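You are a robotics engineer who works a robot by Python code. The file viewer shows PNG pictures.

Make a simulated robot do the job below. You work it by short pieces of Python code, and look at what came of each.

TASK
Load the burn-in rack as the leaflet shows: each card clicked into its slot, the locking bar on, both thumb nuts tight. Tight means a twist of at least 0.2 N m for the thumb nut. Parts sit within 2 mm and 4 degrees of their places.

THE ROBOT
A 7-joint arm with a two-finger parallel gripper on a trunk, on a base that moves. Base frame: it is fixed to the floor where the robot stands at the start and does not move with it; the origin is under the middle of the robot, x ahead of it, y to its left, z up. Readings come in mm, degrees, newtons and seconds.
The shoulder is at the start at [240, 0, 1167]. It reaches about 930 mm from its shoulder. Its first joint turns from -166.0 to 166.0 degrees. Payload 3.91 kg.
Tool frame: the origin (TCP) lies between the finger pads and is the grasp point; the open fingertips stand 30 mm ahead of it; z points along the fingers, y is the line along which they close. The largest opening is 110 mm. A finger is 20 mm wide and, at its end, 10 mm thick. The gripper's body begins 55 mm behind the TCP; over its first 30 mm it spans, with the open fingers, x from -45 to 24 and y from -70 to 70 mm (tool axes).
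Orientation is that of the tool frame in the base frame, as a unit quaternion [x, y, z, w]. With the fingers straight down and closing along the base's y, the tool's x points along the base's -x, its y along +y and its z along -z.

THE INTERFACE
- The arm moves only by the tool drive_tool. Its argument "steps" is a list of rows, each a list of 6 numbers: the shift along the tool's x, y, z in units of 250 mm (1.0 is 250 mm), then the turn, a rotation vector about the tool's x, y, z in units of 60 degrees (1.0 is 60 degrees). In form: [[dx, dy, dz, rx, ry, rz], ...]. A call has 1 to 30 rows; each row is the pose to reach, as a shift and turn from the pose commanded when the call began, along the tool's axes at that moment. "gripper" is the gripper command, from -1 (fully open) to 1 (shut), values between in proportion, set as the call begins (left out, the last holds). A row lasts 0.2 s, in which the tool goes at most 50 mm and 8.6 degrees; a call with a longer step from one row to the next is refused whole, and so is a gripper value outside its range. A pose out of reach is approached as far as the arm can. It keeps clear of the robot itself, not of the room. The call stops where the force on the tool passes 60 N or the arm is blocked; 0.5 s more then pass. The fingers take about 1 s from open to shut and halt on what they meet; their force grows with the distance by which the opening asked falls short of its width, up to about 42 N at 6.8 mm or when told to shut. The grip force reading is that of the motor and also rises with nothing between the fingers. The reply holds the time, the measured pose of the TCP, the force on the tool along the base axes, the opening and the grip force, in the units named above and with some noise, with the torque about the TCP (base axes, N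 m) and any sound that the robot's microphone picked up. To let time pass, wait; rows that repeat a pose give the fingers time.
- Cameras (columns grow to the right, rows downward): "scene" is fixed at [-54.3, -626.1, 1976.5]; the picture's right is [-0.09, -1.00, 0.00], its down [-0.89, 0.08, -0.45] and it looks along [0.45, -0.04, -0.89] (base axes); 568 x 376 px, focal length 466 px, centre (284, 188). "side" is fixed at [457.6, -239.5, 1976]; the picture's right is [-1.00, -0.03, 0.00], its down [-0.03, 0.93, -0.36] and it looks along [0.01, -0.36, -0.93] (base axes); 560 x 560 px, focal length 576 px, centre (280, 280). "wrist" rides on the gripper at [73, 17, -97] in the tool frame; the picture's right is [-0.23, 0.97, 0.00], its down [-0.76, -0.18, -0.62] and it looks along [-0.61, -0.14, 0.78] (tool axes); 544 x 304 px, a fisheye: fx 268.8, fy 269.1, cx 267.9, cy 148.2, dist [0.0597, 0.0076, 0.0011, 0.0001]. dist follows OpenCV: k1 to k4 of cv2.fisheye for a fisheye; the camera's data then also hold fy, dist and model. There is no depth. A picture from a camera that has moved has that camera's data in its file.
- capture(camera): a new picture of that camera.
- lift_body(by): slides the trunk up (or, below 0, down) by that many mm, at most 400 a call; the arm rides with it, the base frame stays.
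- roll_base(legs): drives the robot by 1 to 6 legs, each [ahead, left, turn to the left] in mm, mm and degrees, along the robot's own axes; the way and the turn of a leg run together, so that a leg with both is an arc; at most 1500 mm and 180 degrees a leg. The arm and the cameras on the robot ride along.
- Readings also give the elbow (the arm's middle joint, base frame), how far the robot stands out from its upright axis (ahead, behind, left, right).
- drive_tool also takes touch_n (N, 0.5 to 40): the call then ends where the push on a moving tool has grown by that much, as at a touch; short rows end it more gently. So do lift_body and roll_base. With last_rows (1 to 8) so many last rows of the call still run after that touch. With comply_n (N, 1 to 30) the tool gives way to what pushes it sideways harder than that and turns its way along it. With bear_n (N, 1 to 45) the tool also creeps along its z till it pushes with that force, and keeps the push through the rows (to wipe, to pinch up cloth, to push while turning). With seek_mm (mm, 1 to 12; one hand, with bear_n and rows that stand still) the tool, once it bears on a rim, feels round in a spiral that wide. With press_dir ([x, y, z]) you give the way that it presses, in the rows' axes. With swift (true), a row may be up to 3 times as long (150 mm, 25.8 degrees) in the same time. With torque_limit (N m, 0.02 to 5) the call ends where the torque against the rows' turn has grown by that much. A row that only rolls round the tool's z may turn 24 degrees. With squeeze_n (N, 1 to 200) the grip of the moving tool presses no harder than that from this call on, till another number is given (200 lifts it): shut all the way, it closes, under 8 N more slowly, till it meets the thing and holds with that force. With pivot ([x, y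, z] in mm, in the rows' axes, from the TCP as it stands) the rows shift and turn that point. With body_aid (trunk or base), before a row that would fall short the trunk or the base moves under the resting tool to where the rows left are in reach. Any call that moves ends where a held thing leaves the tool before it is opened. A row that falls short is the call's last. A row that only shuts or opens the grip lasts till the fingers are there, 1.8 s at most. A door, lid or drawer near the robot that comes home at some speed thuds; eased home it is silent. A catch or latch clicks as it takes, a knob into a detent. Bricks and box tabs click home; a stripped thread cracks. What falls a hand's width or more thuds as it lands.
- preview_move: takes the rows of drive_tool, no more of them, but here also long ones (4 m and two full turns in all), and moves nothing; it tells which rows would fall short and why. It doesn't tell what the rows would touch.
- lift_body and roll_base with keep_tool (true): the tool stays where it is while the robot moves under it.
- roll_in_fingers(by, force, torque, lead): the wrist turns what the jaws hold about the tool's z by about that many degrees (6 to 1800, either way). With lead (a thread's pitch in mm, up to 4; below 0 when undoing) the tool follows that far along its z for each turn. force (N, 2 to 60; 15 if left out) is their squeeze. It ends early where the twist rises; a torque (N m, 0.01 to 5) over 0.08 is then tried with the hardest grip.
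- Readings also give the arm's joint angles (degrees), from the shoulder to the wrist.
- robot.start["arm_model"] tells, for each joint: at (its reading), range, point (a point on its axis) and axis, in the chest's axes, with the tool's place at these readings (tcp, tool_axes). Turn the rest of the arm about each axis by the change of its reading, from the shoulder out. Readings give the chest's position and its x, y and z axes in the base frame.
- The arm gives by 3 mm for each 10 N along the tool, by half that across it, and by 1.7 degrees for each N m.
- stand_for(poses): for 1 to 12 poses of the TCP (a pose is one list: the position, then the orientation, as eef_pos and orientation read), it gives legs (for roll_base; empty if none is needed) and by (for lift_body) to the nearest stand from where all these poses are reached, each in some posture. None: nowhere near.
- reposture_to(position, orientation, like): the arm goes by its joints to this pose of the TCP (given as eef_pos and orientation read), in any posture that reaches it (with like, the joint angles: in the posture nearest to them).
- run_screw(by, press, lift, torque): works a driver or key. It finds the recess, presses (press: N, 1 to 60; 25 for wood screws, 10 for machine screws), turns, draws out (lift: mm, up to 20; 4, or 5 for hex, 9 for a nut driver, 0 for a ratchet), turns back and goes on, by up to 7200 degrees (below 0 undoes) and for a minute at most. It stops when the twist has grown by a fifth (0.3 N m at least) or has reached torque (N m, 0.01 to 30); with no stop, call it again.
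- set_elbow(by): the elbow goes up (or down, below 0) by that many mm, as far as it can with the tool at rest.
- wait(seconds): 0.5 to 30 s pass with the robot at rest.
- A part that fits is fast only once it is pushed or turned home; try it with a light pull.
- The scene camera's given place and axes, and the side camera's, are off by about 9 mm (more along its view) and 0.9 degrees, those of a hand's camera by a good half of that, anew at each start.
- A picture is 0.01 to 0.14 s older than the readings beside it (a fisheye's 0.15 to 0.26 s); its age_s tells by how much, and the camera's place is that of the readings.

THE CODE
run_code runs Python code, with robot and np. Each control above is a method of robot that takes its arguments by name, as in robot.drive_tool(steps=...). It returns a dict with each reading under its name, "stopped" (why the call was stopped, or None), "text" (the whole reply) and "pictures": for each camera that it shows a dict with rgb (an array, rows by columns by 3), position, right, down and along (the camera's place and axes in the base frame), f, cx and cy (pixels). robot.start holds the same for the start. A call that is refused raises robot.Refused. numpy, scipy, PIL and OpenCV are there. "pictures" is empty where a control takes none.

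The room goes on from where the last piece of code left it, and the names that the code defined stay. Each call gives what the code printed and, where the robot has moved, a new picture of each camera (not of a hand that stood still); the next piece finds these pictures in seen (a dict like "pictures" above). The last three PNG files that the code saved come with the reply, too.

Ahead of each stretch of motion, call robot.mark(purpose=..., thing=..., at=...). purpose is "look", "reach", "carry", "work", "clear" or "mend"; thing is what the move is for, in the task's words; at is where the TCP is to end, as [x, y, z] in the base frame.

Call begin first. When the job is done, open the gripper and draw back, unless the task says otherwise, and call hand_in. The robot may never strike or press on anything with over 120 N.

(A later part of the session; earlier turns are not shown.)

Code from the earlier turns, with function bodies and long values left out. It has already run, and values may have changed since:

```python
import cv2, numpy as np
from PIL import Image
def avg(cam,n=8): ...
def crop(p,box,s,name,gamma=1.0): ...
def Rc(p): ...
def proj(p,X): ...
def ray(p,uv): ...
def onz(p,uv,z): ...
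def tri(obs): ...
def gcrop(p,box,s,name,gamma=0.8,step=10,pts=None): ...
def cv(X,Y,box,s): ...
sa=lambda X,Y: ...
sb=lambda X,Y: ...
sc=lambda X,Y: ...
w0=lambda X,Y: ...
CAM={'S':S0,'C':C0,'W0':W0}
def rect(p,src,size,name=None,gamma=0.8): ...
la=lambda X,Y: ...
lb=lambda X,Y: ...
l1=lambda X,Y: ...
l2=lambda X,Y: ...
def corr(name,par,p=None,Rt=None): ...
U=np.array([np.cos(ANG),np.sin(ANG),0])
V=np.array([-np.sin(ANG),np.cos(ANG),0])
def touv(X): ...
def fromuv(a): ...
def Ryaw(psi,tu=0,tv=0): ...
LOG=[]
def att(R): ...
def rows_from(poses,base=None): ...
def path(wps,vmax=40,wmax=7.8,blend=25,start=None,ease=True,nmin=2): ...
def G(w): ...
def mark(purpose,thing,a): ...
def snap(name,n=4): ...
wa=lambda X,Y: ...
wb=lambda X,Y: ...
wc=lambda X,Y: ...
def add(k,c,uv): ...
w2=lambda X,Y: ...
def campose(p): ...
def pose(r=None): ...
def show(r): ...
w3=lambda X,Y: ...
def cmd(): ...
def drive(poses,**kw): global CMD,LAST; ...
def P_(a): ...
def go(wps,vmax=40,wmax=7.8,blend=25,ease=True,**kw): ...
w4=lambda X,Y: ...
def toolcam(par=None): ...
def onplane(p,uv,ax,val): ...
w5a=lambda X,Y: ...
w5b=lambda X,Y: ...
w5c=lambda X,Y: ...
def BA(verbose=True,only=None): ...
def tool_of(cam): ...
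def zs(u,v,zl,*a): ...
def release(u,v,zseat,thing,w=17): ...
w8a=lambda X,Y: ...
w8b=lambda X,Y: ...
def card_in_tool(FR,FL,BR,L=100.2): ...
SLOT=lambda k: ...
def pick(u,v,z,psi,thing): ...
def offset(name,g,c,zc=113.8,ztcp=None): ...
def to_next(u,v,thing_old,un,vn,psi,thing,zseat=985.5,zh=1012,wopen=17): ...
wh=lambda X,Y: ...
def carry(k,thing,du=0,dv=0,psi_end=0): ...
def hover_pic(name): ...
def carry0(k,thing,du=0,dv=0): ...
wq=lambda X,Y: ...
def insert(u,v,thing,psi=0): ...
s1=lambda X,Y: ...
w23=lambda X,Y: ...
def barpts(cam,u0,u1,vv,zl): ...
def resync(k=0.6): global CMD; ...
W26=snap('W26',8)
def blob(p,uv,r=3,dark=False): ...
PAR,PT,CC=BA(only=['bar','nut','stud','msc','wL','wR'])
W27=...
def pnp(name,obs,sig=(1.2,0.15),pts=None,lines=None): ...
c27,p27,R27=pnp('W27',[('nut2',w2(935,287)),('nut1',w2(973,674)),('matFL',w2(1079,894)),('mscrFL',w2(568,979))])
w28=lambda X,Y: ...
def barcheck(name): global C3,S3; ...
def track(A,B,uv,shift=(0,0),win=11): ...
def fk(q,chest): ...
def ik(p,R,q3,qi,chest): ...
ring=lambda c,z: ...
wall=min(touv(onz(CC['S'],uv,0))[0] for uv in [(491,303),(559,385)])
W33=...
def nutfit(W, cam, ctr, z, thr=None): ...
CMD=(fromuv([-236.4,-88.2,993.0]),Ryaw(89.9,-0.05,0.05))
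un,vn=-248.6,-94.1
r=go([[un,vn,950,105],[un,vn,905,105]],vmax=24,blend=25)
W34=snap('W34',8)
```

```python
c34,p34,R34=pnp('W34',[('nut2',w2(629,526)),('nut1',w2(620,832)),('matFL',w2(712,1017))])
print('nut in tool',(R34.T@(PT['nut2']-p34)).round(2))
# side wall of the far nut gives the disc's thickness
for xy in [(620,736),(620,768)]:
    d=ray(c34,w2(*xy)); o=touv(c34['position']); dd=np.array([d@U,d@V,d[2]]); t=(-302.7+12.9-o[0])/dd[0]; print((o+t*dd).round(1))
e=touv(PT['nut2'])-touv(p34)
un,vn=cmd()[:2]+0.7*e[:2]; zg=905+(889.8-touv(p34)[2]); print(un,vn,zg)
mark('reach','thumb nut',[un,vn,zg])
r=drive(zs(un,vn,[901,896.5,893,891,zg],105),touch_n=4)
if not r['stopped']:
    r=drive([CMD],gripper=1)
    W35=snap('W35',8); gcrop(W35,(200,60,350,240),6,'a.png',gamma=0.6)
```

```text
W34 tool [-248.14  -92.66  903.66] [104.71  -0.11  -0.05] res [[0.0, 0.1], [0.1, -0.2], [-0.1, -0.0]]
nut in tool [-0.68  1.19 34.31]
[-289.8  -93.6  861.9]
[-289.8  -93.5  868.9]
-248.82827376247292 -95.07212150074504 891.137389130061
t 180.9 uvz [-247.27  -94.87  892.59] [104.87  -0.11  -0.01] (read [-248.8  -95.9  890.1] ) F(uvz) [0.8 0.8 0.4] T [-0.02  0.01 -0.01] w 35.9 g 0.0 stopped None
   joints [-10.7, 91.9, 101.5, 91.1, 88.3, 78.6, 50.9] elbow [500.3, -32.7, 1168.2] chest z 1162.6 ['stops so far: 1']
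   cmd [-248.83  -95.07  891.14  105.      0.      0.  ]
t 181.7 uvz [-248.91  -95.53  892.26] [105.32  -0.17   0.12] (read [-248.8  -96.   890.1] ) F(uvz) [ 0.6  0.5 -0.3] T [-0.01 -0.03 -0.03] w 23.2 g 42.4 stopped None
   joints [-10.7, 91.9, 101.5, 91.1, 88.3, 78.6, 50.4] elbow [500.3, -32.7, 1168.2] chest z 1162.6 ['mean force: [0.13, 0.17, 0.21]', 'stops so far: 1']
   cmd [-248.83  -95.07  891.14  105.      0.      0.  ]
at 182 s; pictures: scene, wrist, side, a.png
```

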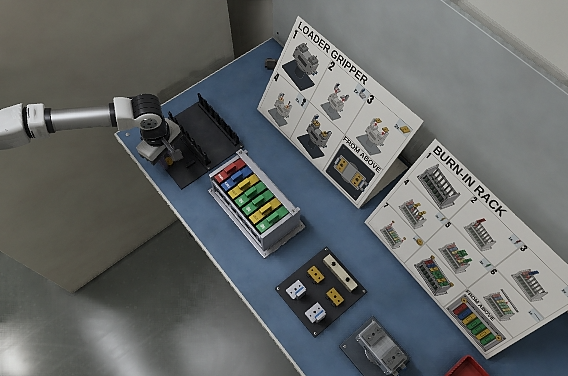

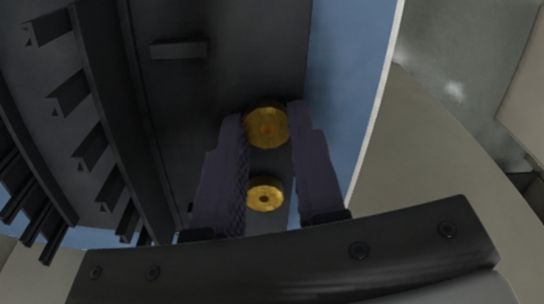

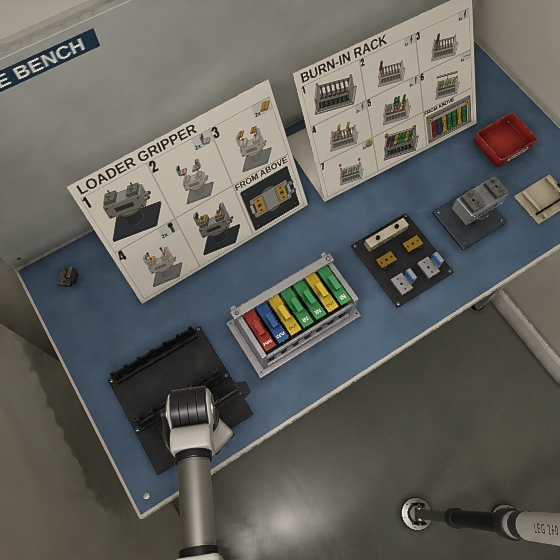

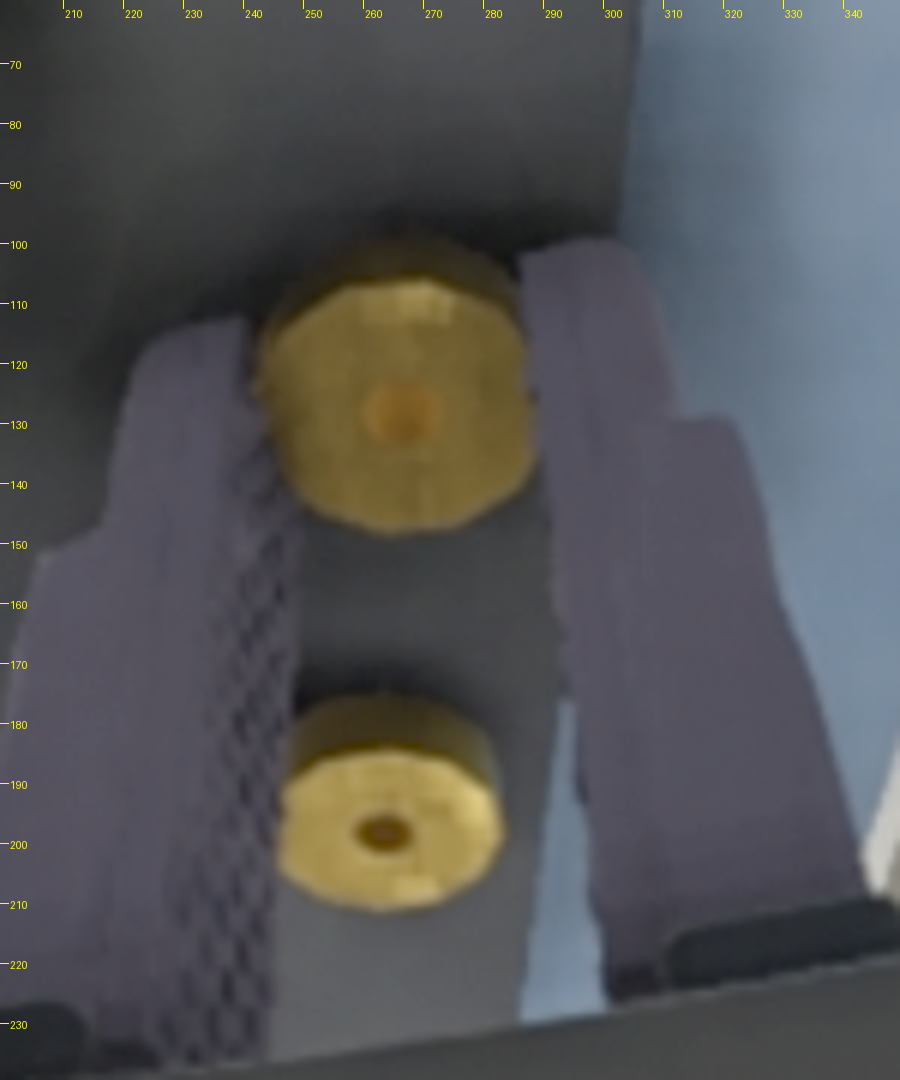

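```python
wn_=lambda X,Y:cv(X,Y,(200,60),6)
c35,p35,R35=pnp('W35',[('nut1',wn_(383,833))],sig=(0.8,0.15))
tc=toolcam()
for z in (20.5,21.5,22.5): print(onplane(tc,wn_(403,412),2,z).round(2))
NT=onplane(tc,wn_(403,412),2,21.5)
SL=touv(PT['studL']); SR=touv(PT['studR'])
off=Ryaw(105)@np.r_[NT[:2],0]; us,vs=SL[0]-off@U,SL[1]-off@V
c0=cmd()
mark('carry','thumb nut',[us,vs,1016])
up=zs(c0[0],c0[1],[c0[2]+3,c0[2]+12,c0[2]+30,c0[2]+58],105)
ps=up+path([[c0[0],c0[1],1040,105],[us,vs,1040,105],[us,vs,1024,105]],start=up[-1],blend=[60,16],vmax=34,ease=False)+zs(us,vs,[1018.5,1016.5,1016],105)
print([np.r_[touv(p),att(R)[0]].round(0).tolist() for p,R in ps])
r=drive(ps); print('elbow uv',touv(r['elbow']).round(0))
W36=snap('W36',10); gcrop(W36,(170,0,480,240),4.2,'a.png',gamma=0.6,pts=proj(corr('W36',PAR),[PT[k] for k in PT]))
S5=avg('side',12); C5=avg('scene',12)
gcrop(S5,(200,270,290,350),10,'b.png'); gcrop(C5,(200,110,290,200),10,'c.png')
```

```text
W35 tool [-247.83  -94.89  891.15] [105.28  -0.13  -0.  ] res [[-0.1, -0.2]]
[ 1.09  0.04 20.5 ]
[ 0.43 -0.12 21.5 ]
[-0.22 -0.28 22.5 ]
[[-249.0, -95.0, 894.0, 105.0], [-249.0, -95.0, 903.0, 105.0], [-249.0, -95.0, 921.0, 105.0], [-249.0, -95.0, 949.0, 105.0], [-249.0, -95.0, 982.0, 105.0], [-246.0, -93.0, 1013.0, 105.0], [-229.0, -77.0, 1035.0, 105.0], [-206.0, -56.0, 1040.0, 105.0], [-182.0, -34.0, 1040.0, 105.0], [-158.0, -12.0, 1040.0, 105.0], [-134.0, 10.0, 1040.0, 105.0], [-110.0, 32.0, 1040.0, 105.0], [-95.0, 45.0, 1024.0, 105.0], [-95.0, 45.0, 1018.0, 105.0], [-95.0, 45.0, 1016.0, 105.0], [-95.0, 45.0, 1016.0, 105.0]]
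t 185.1 uvz [ -95.32   45.87 1016.4 ] [105.3   -0.27   0.07] (read [ -96.5   45.2 1015.8] ) F(uvz) [-0.7  0.  -0.8] T [-0.01  0.02 -0.01] w 22.9 g 42.3 stopped None
   joints [21.0, 99.1, 95.4, 60.7, 79.4, 89.9, 49.2] elbow [460.8, -228.0, 1217.3] chest z 1162.5 ['stops so far: 1']
   cmd [ -95.08   45.5  1016.    105.      0.      0.  ]
elbow uv [-219. -292. 1217.]
at 185 s; pictures: scene, wrist, side, a.png, b.png, c.png
```

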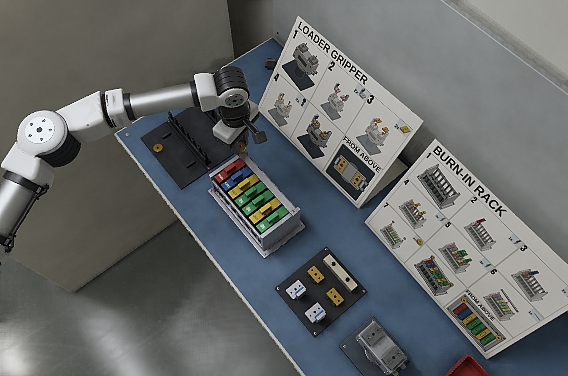

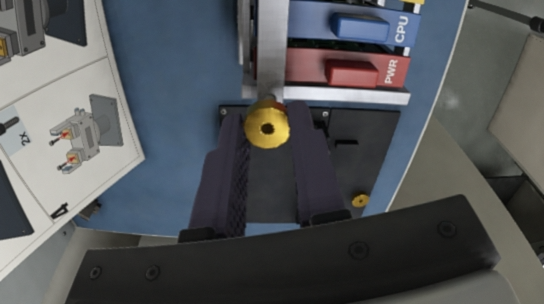

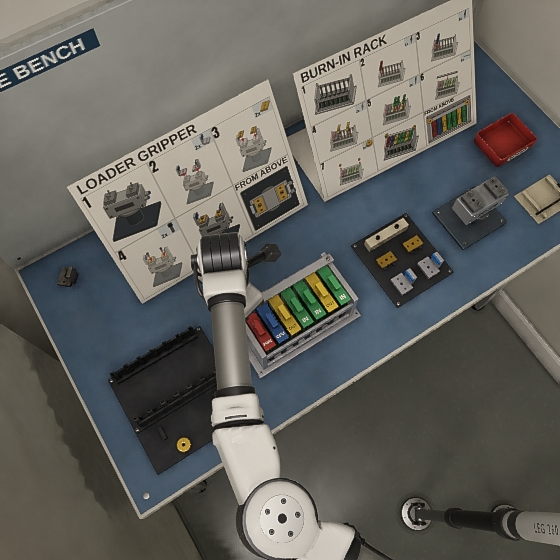

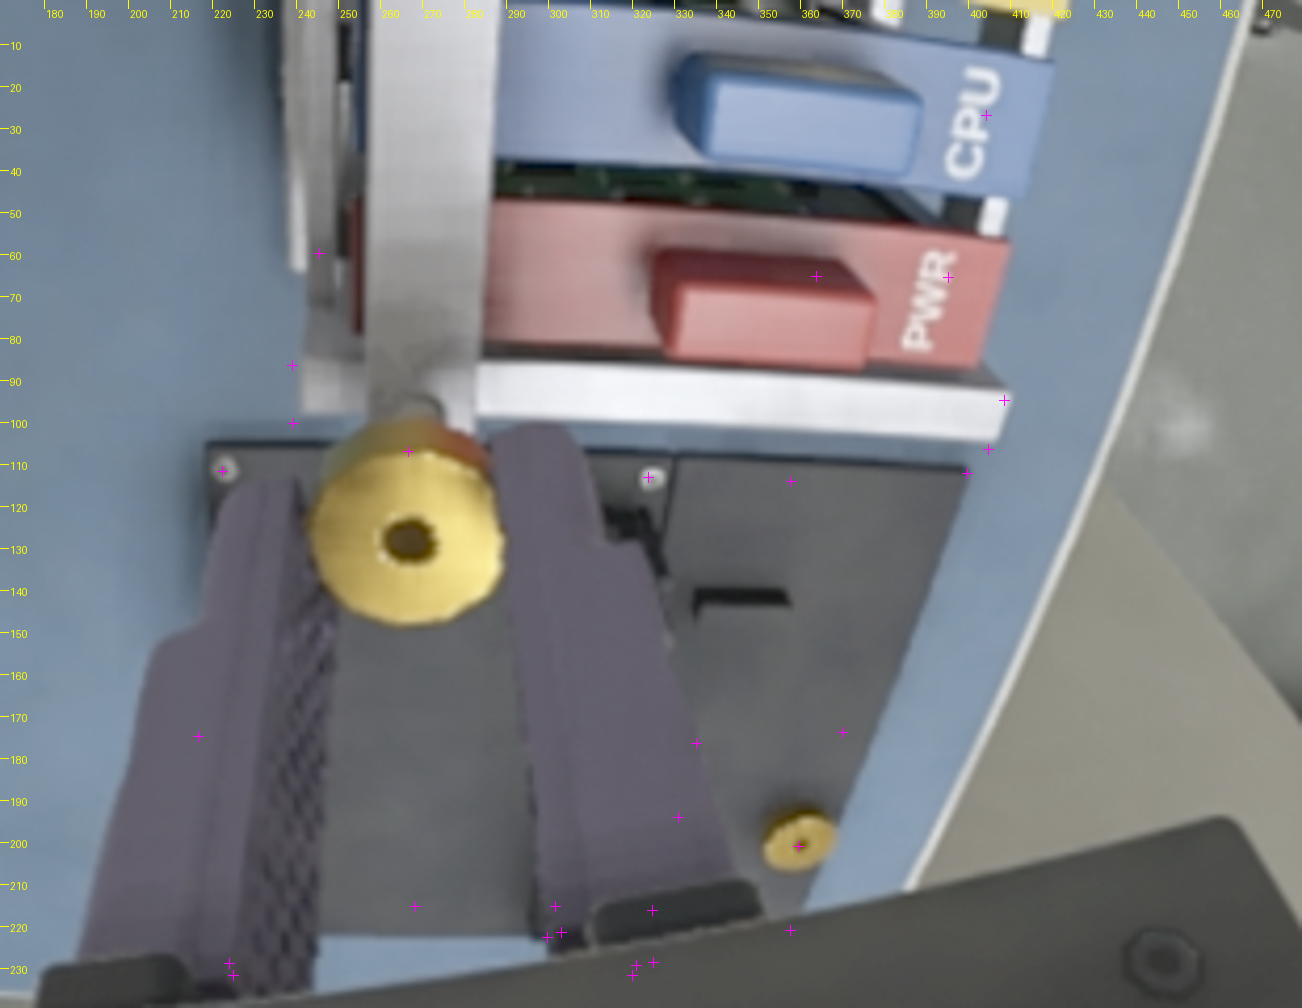

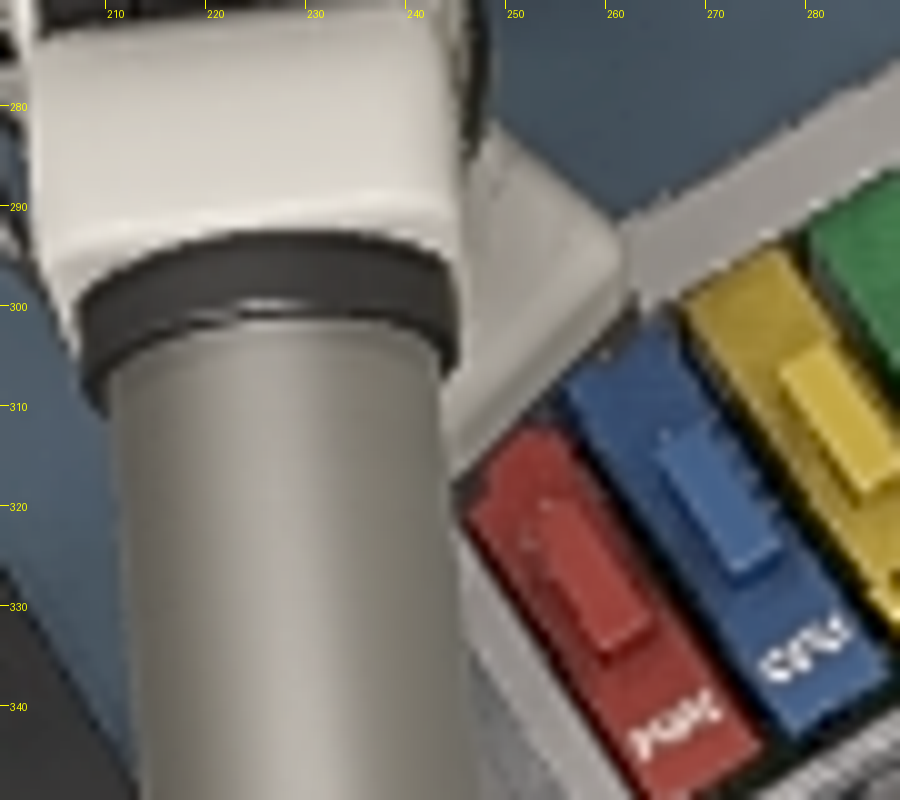

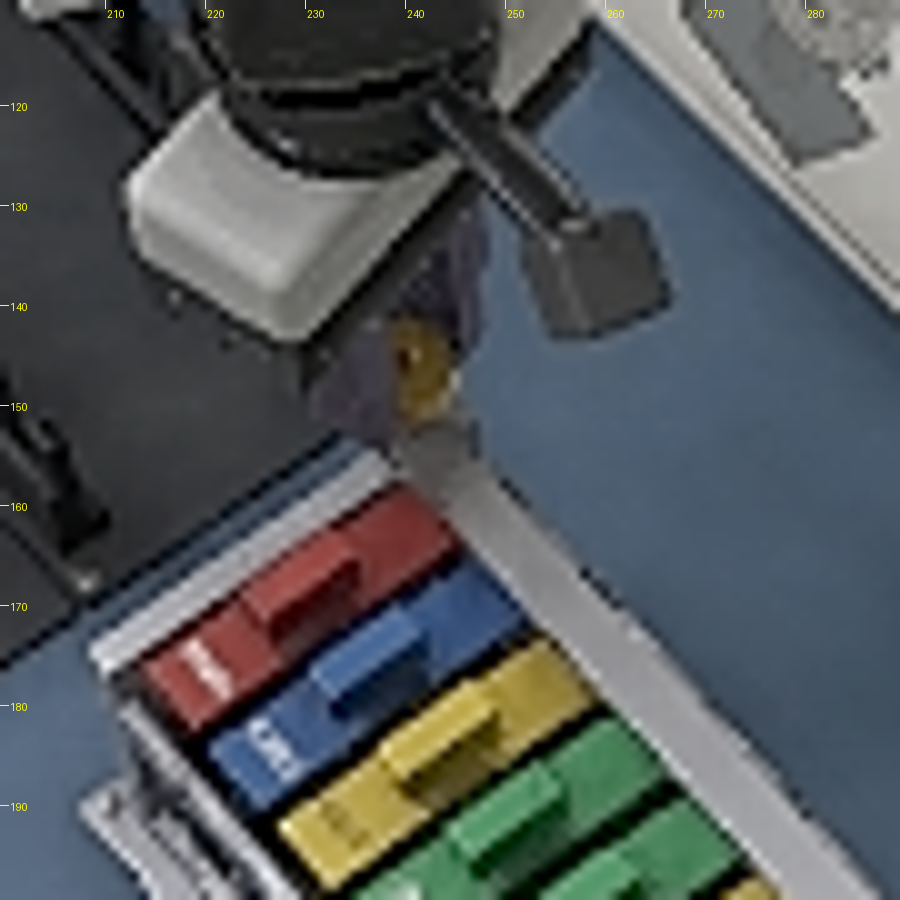

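```python
c36,p36,R36=pnp('W36',[('wLfr',w28(1013,390)),('wLfl',w28(998,441)),('wLbr',w28(301,359)),('wLbl',w28(301,414)),('mscrBR',w28(224,468)),('matFR',w28(971,467)),('nut1',w28(802,844))])
NT=onplane(tc,w28(410,540),2,21.7); print('nut in tool',NT.round(2))
nb=touv(p36+R36@(NT+[0,0,15.5])); print('nut bottom',nb.round(2),'stud',SL.round(2),'offset',(SL-nb).round(2))
for z in (962.5,964): print('bar edges',[touv(onz(c36,w28(*xy),z)).round(1) for xy in [(367,100),(497,100),(365,380),(477,380),(420,395)]])
gcrop(W36,(240,75,300,155),14,'a.png',gamma=0.7,pts=proj(c36,[fromuv([SL[0]+3.4*np.cos(t),SL[1]+3.4*np.sin(t),962.5]) for t in np.radians(np.arange(0,360,45))]))
```

```text
W36 tool [ -96.92   47.16 1016.26] [105.23  -0.4    0.04] res [[0.0, 0.5], [-0.2, -0.1], [-0.3, -0.6], [0.0, 0.4], [0.4, -0.2], [0.1, 0.2], [0.1, -0.3]]
nut in tool [ 0.3   0.09 21.7 ]
nut bottom [-96.63  46.9  979.06] stud [-94.7   45.73 973.06] offset [ 1.94 -1.17 -6.  ]
bar edges [array([-49.9,  53.2, 962.5]), array([-49.5,  36.5, 962.5]), array([-90.4,  53.2, 962.5]), array([-90.1,  37. , 962.5]), array([-92.7,  45.2, 962.5])]
bar edges [array([-49.6,  53.2, 964. ]), array([-49.2,  36.7, 964. ]), array([-89.7,  53.2, 964. ]), array([-89.4,  37.2, 964. ]), array([-92. ,  45.3, 964. ])]
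at 185 s; pictures: a.png
```

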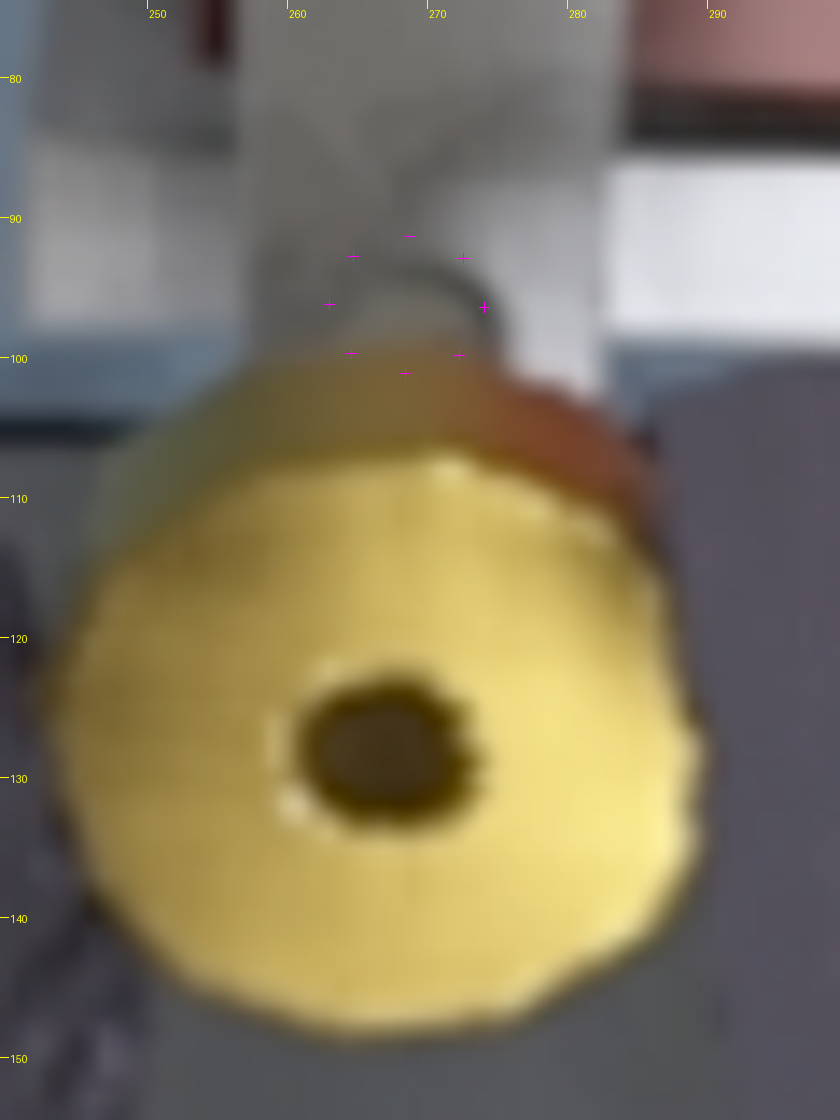

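```python
CMD=(CMD[0],Ryaw(105.2,-0.25,0.05))
us,vs=cmd()[:2]+np.array([1.3,-1.1])
mark('carry','thumb nut',[us,vs,1008])
r=drive(zs(us,vs,[1015,1013.5,1012,1011,1010,1009,1008,1007,1006,1005,1004,1003,1002,1001],105),touch_n=3)
LM36=[('wLfr',(1013,390)),('wLfl',(998,441)),('wLbr',(301,359)),('wLbl',(301,414)),('mscrBR',(224,468)),('matFR',(971,467)),('nut1',(802,844))]
def locL(name):
    W=snap(name,8); obs=[]
    for k,xy in LM36:
        obs.append((k,track(W36,W,w28(*xy),proj(corr(name,PAR),PT[k])[0]-proj(corr('W36',PAR),PT[k])[0])))
    return pnp(name,obs)
c_,p_,R_=locL('W37'); n_=track(W36,CAM['W37'],w28(410,540),win=21); print('nut px',n_,w28(410,540)); nb=touv(p_+R_@(NT+[0,0,15.5])); print('nut bottom',nb.round(2),'offset',(SL-nb).round(2))
gcrop(CAM['W37'],(200,60,350,200),7,'a.png',gamma=0.7)
```

```text
t 188.3 uvz [ -94.92   44.73 1003.69] [104.88   0.3   -0.31] (read [ -95.4   44.  1002.9] ) F(uvz) [-0.9  0.5  0.4] T [ 0.04  0.02 -0.01] w 22.9 g 42.1 stopped stopped in row 14: the force on the tool changed by as much as was asked; the commanded pose now lies on the row's line, as far along as the tool got
   joints [20.3, 98.1, 95.8, 62.1, 80.0, 88.4, 49.0] elbow [463.9, -223.6, 1209.9] chest z 1162.5 ['stops so far: 1', "stopped in row 14: the force on the tool changed by as much as was asked; the commanded pose now lies on the row's line, as far along as the tool got"]
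   cmd [ -93.78   44.4  1003.29  105.      0.      0.  ]
W37 tool [ -87.71   59.52 1020.01] [105.71  -0.36  -1.39] res [[0.6, 1.5], [0.2, 0.2], [-0.7, -10.9], [-44.5, 20.5], [13.8, -0.0], [-0.4, -0.9], [1.1, -2.6]]
nut px [267.37664795 128.09701538] [267.11904762 128.07142857]
nut bottom [-86.5   59.29 982.83] offset [ -8.2  -13.56  -9.77]
at 188 s; pictures: scene, wrist, side, a.png
```

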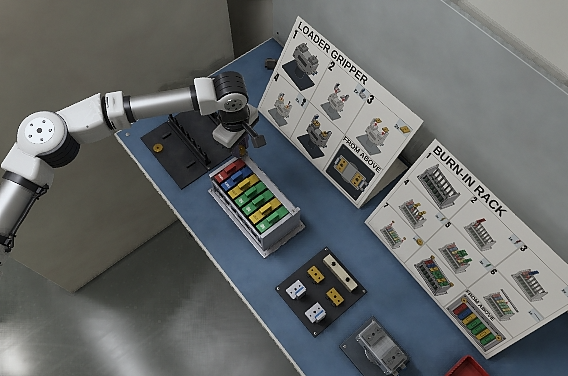

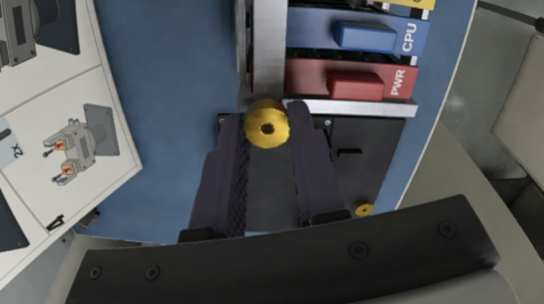

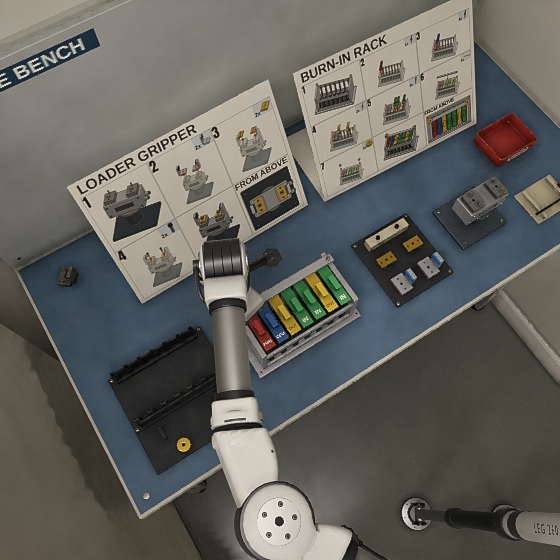

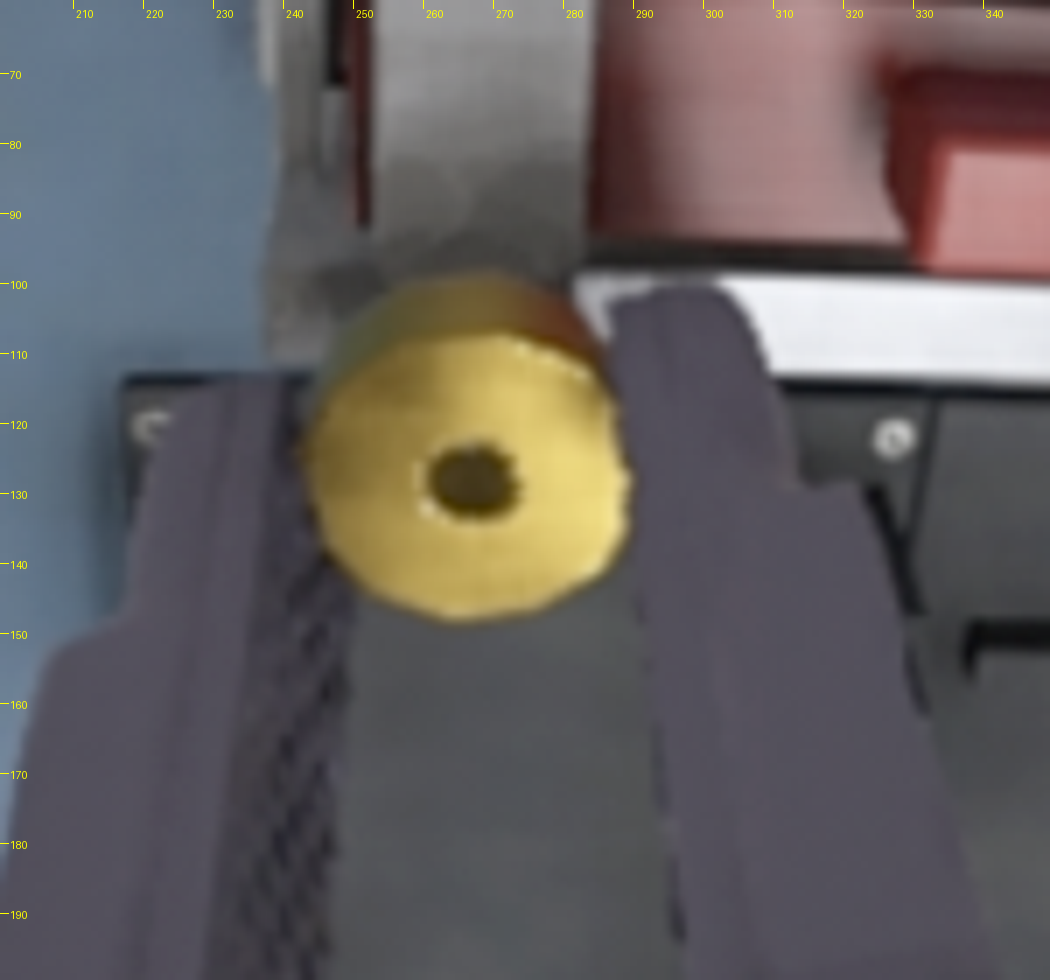

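```python
for xy in [(383,690),(383,750)]:
    d=ray(c35,wn_(*xy)); o=touv(c35['position']); dd=np.array([d@U,d@V,d[2]]); t=(-302.7+12.9-o[0])/dd[0]; print((o+t*dd).round(1))
print('mat',touv(PT['matFR']),touv(PT['matFL']))
gcrop(W35,(235,160,295,220),14,'a.png',gamma=0.45)
gcrop(W36,(340,183,380,215),22,'b.png',gamma=0.5)
Cx=avg('scene',12)
# leaflet picture of the nut, and the nut on the stud
im=np.hstack([cv2.resize(Cx['rgb'][228:256,405:433],None,fx=20,fy=20,interpolation=cv2.INTER_CUBIC),cv2.resize(Cx['rgb'][136:164,228:256],None,fx=20,fy=20,interpolation=cv2.INTER_CUBIC)])
Image.fromarray((255*(im/255.)**0.6).astype(np.uint8)).save('c.png')
```

```text
[-289.8  -93.6  860.3]
[-289.8  -93.6  869.2]
mat [-162.28246712 -114.19587912  855.13533461] [-371.21305486 -113.24108421  855.20722381]
at 188 s; pictures: a.png, b.png, c.png
```

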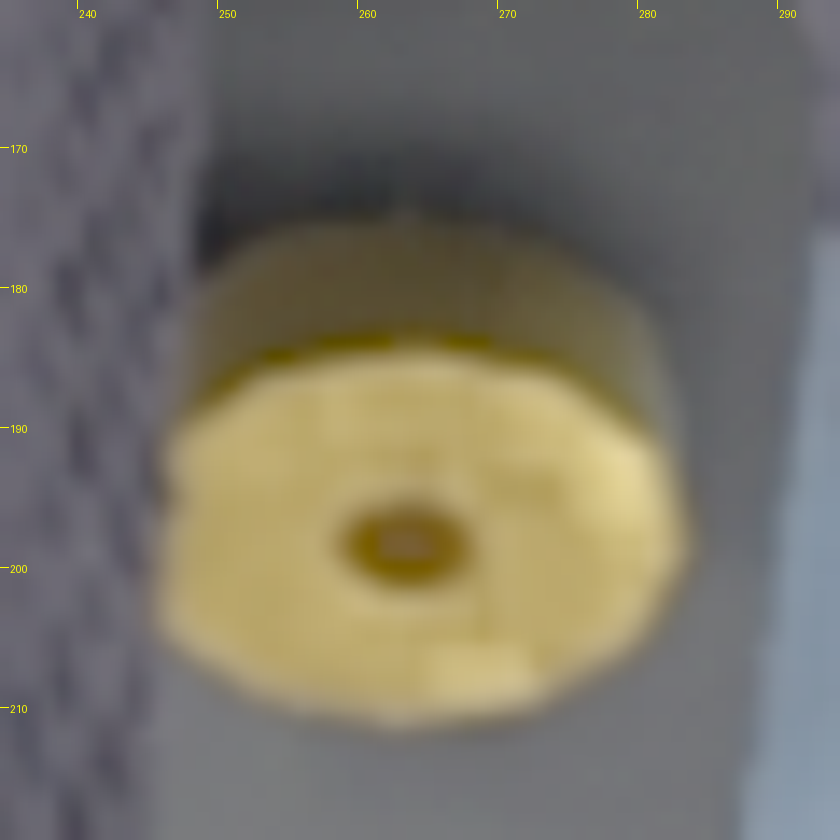

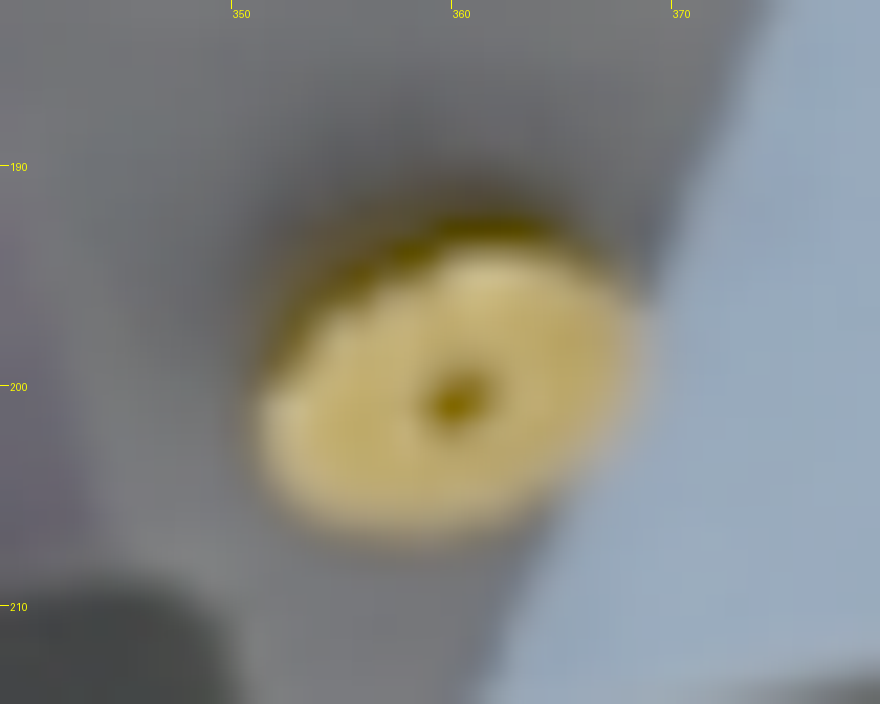

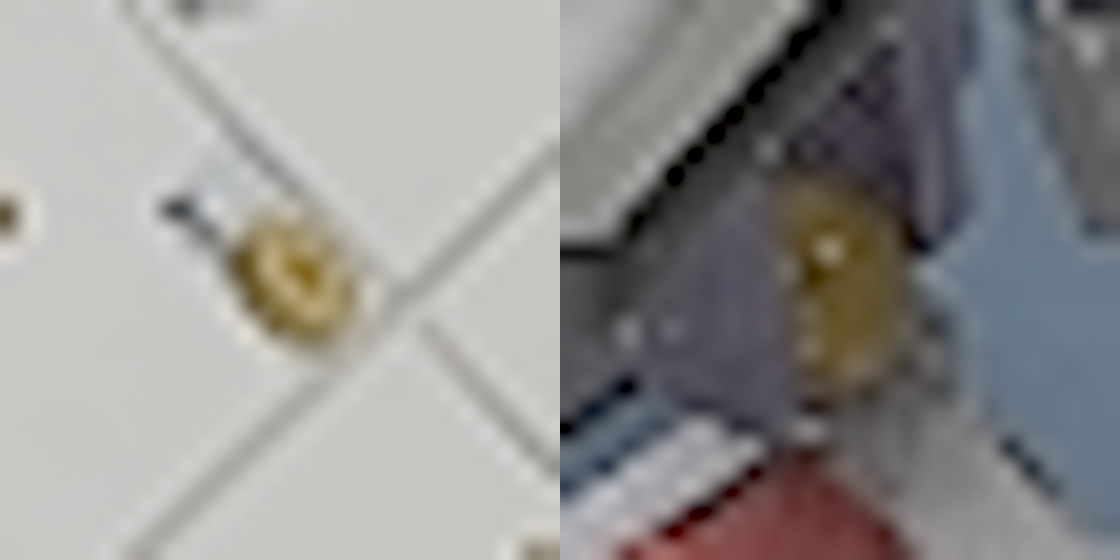

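```python
mark('work','thumb nut',[us,vs,1000])
r=drive(zs(us,vs,[1002.4,1001.8],105))
r=robot.roll_in_fingers(by=1440,force=15,torque=0.32,lead=1.0); LAST=r; LOG.append(r); show(r); print(r['text'])
W38=snap('W38',8); gcrop(W38,(170,30,380,220),5.5,'a.png',gamma=0.7)
```

```text
t 188.9 uvz [ -94.87   44.74 1003.66] [104.91   0.31  -0.26] (read [ -95.3   44.  1002.9] ) F(uvz) [-3.8 -1.   2.3] T [0.03 0.01 0.  ] w 22.9 g 42.2 stopped None
   joints [20.4, 98.1, 95.8, 62.2, 80.1, 88.4, 49.0] elbow [463.9, -223.6, 1209.9] chest z 1162.6 ['stops so far: 1']
   cmd [ -93.78   44.4  1001.8   105.      0.      0.  ]
t 248.7 uvz [-96.06  43.11 999.59] [ 3.62  0.73 -0.64] (read [ -95.8   43.6 1000.1] ) F(uvz) [0.6 0.1 0.2] T [-0.04 -0.02  0.01] w 36.7 g 0.1 stopped None
   joints [19.8, 95.5, 92.0, 62.7, 83.9, 89.8, 149.7] elbow [464.9, -218.5, 1196.0] chest z 1162.6 ['mean force: [0.26, -0.06, 0.2]', 'stops so far: 1', 'fingers rolled: 1000.0', 'strokes: 7']
t: 248.7
eef_pos: [548.7, -574.8, 1000.1]
orientation: [0.438, 0.899, -0.007, 0.002]
wrist_force: [-0.4, -0.4, 0.2]
mean force: [0.26, -0.06, 0.2]
wrist_torque: [0.02, 0.04, 0.01]
gripper_width: 36.7
grasp_force: 0.1
joint angles: [19.8, 95.5, 92.0, 62.7, 83.9, 89.8, 149.7]
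elbow: [464.9, -218.5, 1196.0]
trunk travel left (down, up): [-678.0, 5.0]
robot x, y, heading: [-101.4, -64.4, 0.1]
stands out: [706.0, 340.0, 340.0, 563.0]
chest position: [40.2, -67.5, 1162.6]
chest axes: [[1.0, 0.0024, 0.0], [-0.0024, 1.0, 0.0], [0.0, 0.0, 1.0]]
stops so far: 1
fingers rolled: 1000.0
strokes: 7
at 249 s; pictures: scene, wrist, side, a.png
```

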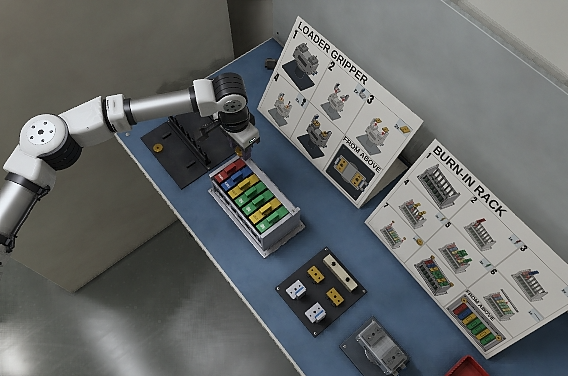

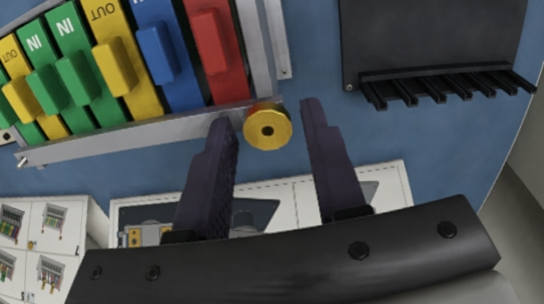

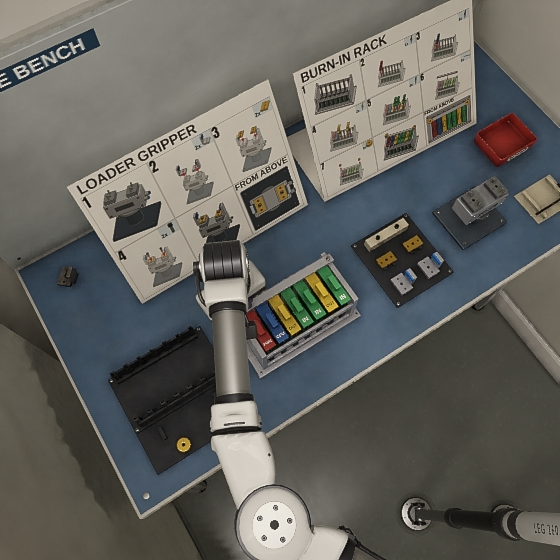

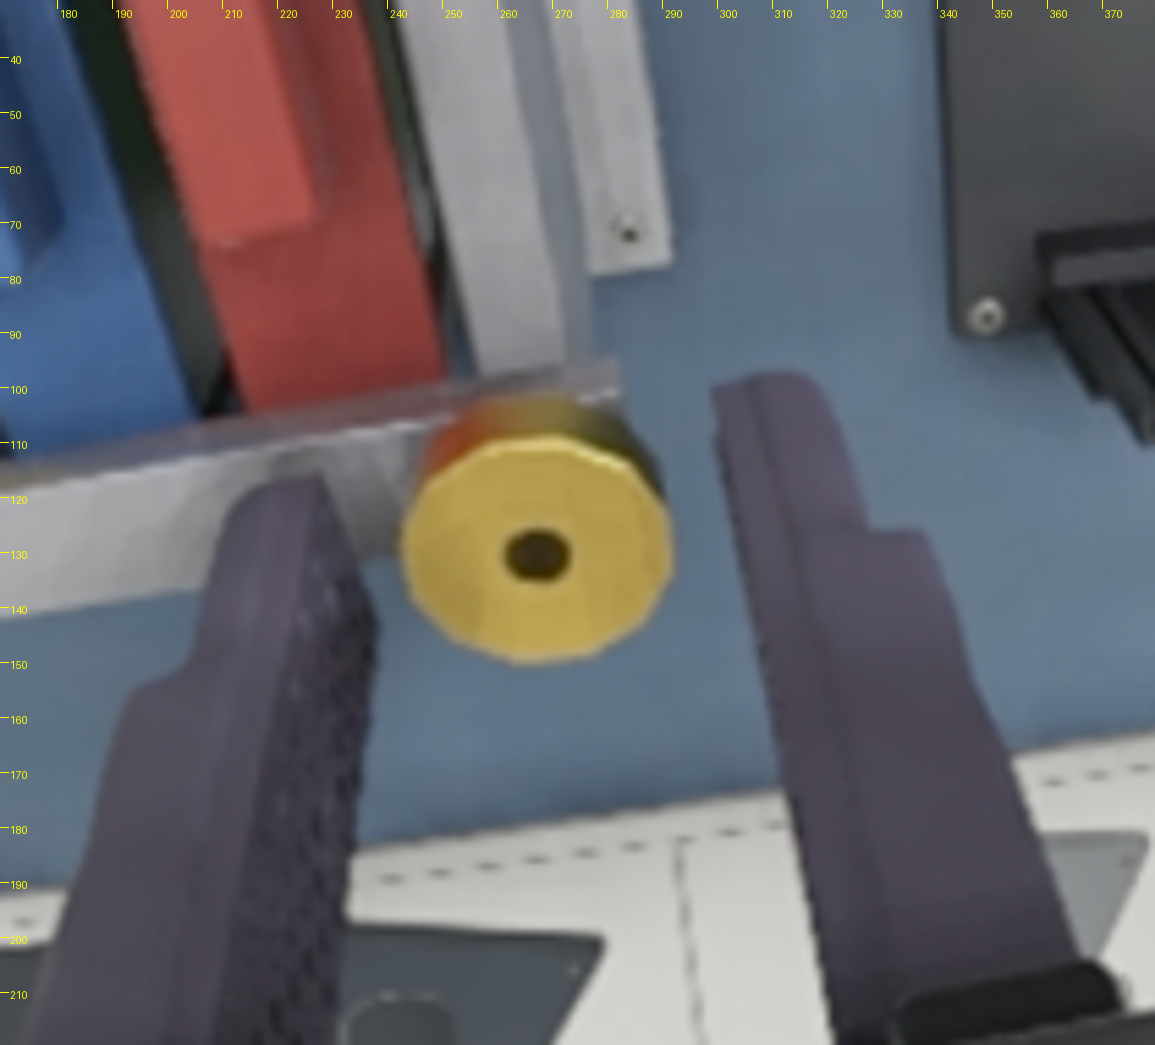

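```python
w38=lambda X,Y:cv(X,Y,(170,30),5.5)
c38,p38,R38=pnp('W38',[('scrBL',w38(628,230)),('mscrBR',w38(986,315)),('studR',np.array([19.0,166.5]))][:2],sig=(0.8,0.12))
def nut_height(cam,uv,S):
    d=ray(cam,uv); o=touv(cam['position']); dd=np.array([d@U,d@V,d[2]]); t=((S[:2]-o[:2])@dd[:2])/(dd[:2]@dd[:2]); return (o+t*dd).round(2)
print('nut top now',nut_height(c38,w38(538,555),SL))
print('nut top at start',1003.3-21.7)
print('in tool',[onplane(tc,w38(538,555),2,z).round(2) for z in (19,20,21,22)])
# bar front face: top and bottom edge
for xy in [(300,432),(300,401)]:
    d=ray(c38,w38(*xy)); o=touv(c38['position']); dd=np.array([d@U,d@V,d[2]]); t=(37.2-o[1])/dd[1]; print((o+t*dd).round(1))
```

```text
W38 tool [-95.26  44.08 999.61] [ 3.59  0.79 -0.72] res [[0.3, 0.3], [-0.5, -0.1]]
nut top now [-94.86  45.76 977.62]
nut top at start 981.5999999999999
in tool [array([ 0.65,  0.26, 19.  ]), array([-0.02,  0.1 , 20.  ]), array([-0.69, -0.05, 21.  ]), array([-1.36, -0.21, 22.  ])]
[-71.3  37.2 961.6]
[-70.4  37.2 954.7]
at 249 s; pictures: none, as the robot has not moved
```

```python
r=robot.roll_in_fingers(by=900,force=15,torque=0.32,lead=1.0); LAST=r; LOG.append(r); show(r); print(r['text'])
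W39=snap('W39',8); gcrop(W39,(170,30,380,220),5.5,'a.png',gamma=0.7)
```

```text
t 304.1 uvz [-95.22  44.07 998.97] [69.67  0.13 -0.58] (read [-94.   43.4 998.3] ) F(uvz) [ 1.2  0.7 -0.8] T [ 0.05 -0.01  0.  ] w 37.1 g 0.0 stopped the twist at the wrist rose to the torque asked for
   joints [20.3, 96.5, 93.9, 62.0, 81.9, 89.2, 84.1] elbow [464.8, -224.4, 1201.0] chest z 1162.6 ['mean force: [0.04, 0.03, -0.27]', 'stops so far: 1', 'fingers rolled: 472.0', 'strokes: 6', 'stopped: the twist at the wrist rose to the torque asked for']
t: 304.1
eef_pos: [547.1, -575.7, 998.3]
orientation: [-0.123, 0.992, -0.004, -0.005]
wrist_force: [-0.6, -1.2, -0.8]
mean force: [0.04, 0.03, -0.27]
wrist_torque: [-0.05, -0.02, 0.0]
gripper_width: 37.1
grasp_force: 0.0
joint angles: [20.3, 96.5, 93.9, 62.0, 81.9, 89.2, 84.1]
elbow: [464.8, -224.4, 1201.0]
trunk travel left (down, up): [-678.0, 5.0]
robot x, y, heading: [-101.4, -64.4, 0.1]
stands out: [695.0, 340.0, 340.0, 570.0]
chest position: [40.2, -67.5, 1162.6]
chest axes: [[1.0, 0.0024, 0.0], [-0.0024, 1.0, 0.0], [0.0, 0.0, 1.0]]
stops so far: 1
fingers rolled: 472.0
strokes: 6
stopped: the twist at the wrist rose to the torque asked for
at 304 s; pictures: scene, wrist, side, a.png
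```

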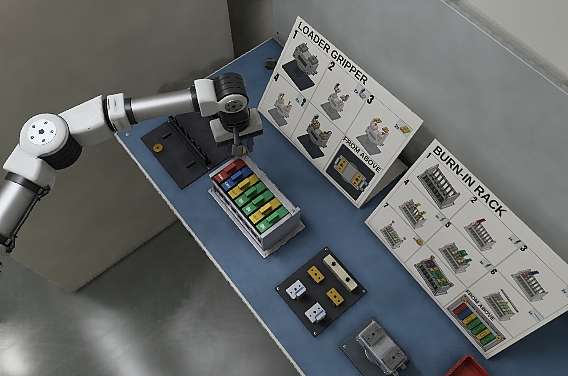

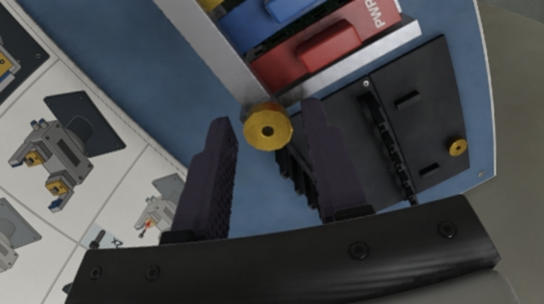

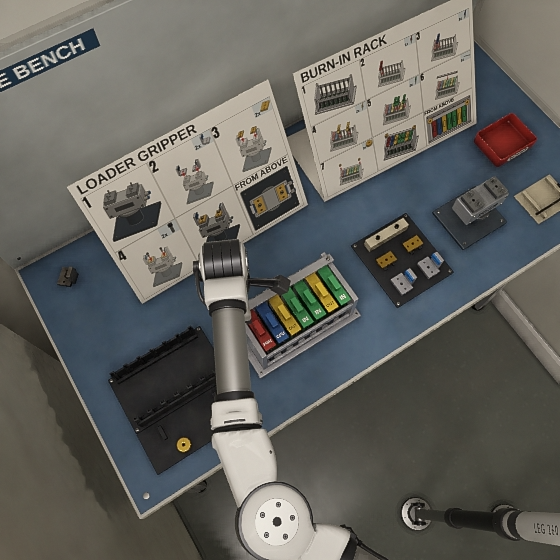

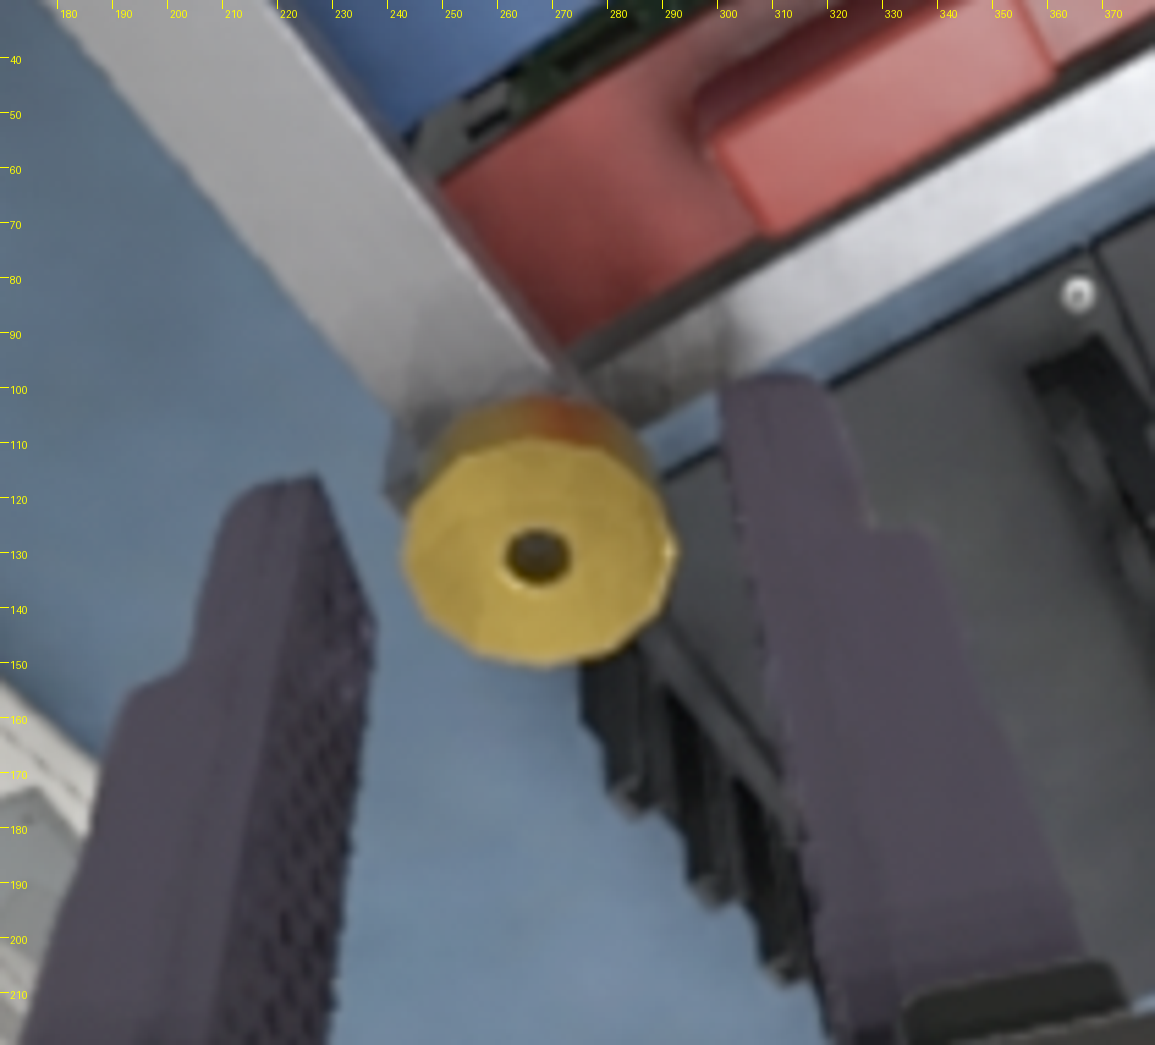

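```python
CMD=(fromuv([-94.7,43.8,998.7]),Ryaw(69.67,0.15,-0.55))
un,vn=-302.7,-93.7
mark('clear','thumb nut',[-94.7,43.8,1020])
mark('reach','second thumb nut',[un,vn,905])
first=[P_([-94.7,43.8,z,69.67,0.1,-0.4]) for z in (1003,1013)]
ps=first+path([[-94.7,43.8,1040,70],[-230,-45,1020,73],[un,vn,975,75],[un,vn,905,75]],start=first[-1],blend=[18,60,45],vmax=34)
print([np.r_[touv(p),att(R)[0]].round(0).tolist() for p,R in ps])
r=drive(ps); print('elbow uv',touv(r['elbow']).round(0))
W40=snap('W40',8); gcrop(W40,(130,0,420,240),4.5,'a.png',gamma=0.6,pts=proj(corr('W40',PAR),[PT[k] for k in ['nut1','mscrFL','mscrFR','matFL']]))
S6=avg('side',12); gcrop(S6,(215,240,370,385),7,'b.png')
```

```text
[[-95.0, 44.0, 1003.0, 70.0], [-95.0, 44.0, 1013.0, 70.0], [-95.0, 44.0, 1029.0, 70.0], [-119.0, 28.0, 1036.0, 71.0], [-146.0, 10.0, 1032.0, 71.0], [-173.0, -8.0, 1028.0, 72.0], [-200.0, -26.0, 1024.0, 72.0], [-227.0, -43.0, 1016.0, 73.0], [-253.0, -60.0, 1005.0, 74.0], [-277.0, -76.0, 990.0, 74.0], [-296.0, -89.0, 968.0, 75.0], [-303.0, -94.0, 936.0, 75.0], [-303.0, -94.0, 914.0, 75.0], [-303.0, -94.0, 905.0, 75.0]]
t 307.3 uvz [-303.6   -94.21  903.41] [74.73  0.1  -0.13] (read [-304.2  -94.1  903.9] ) F(uvz) [-0.6 -0.3 -0.3] T [-0.03  0.03  0.  ] w 37.1 g 0.0 stopped None
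   joints [-13.3, 91.0, 98.9, 85.5, 88.1, 81.0, 89.2] elbow [496.4, -16.1, 1162.1] chest z 1162.6 ['stops so far: 1']
   cmd [-302.7  -93.7  905.    75.     0.     0. ]
elbow uv [-368. -447. 1162.]
at 307 s; pictures: scene, wrist, side, a.png, b.png
```

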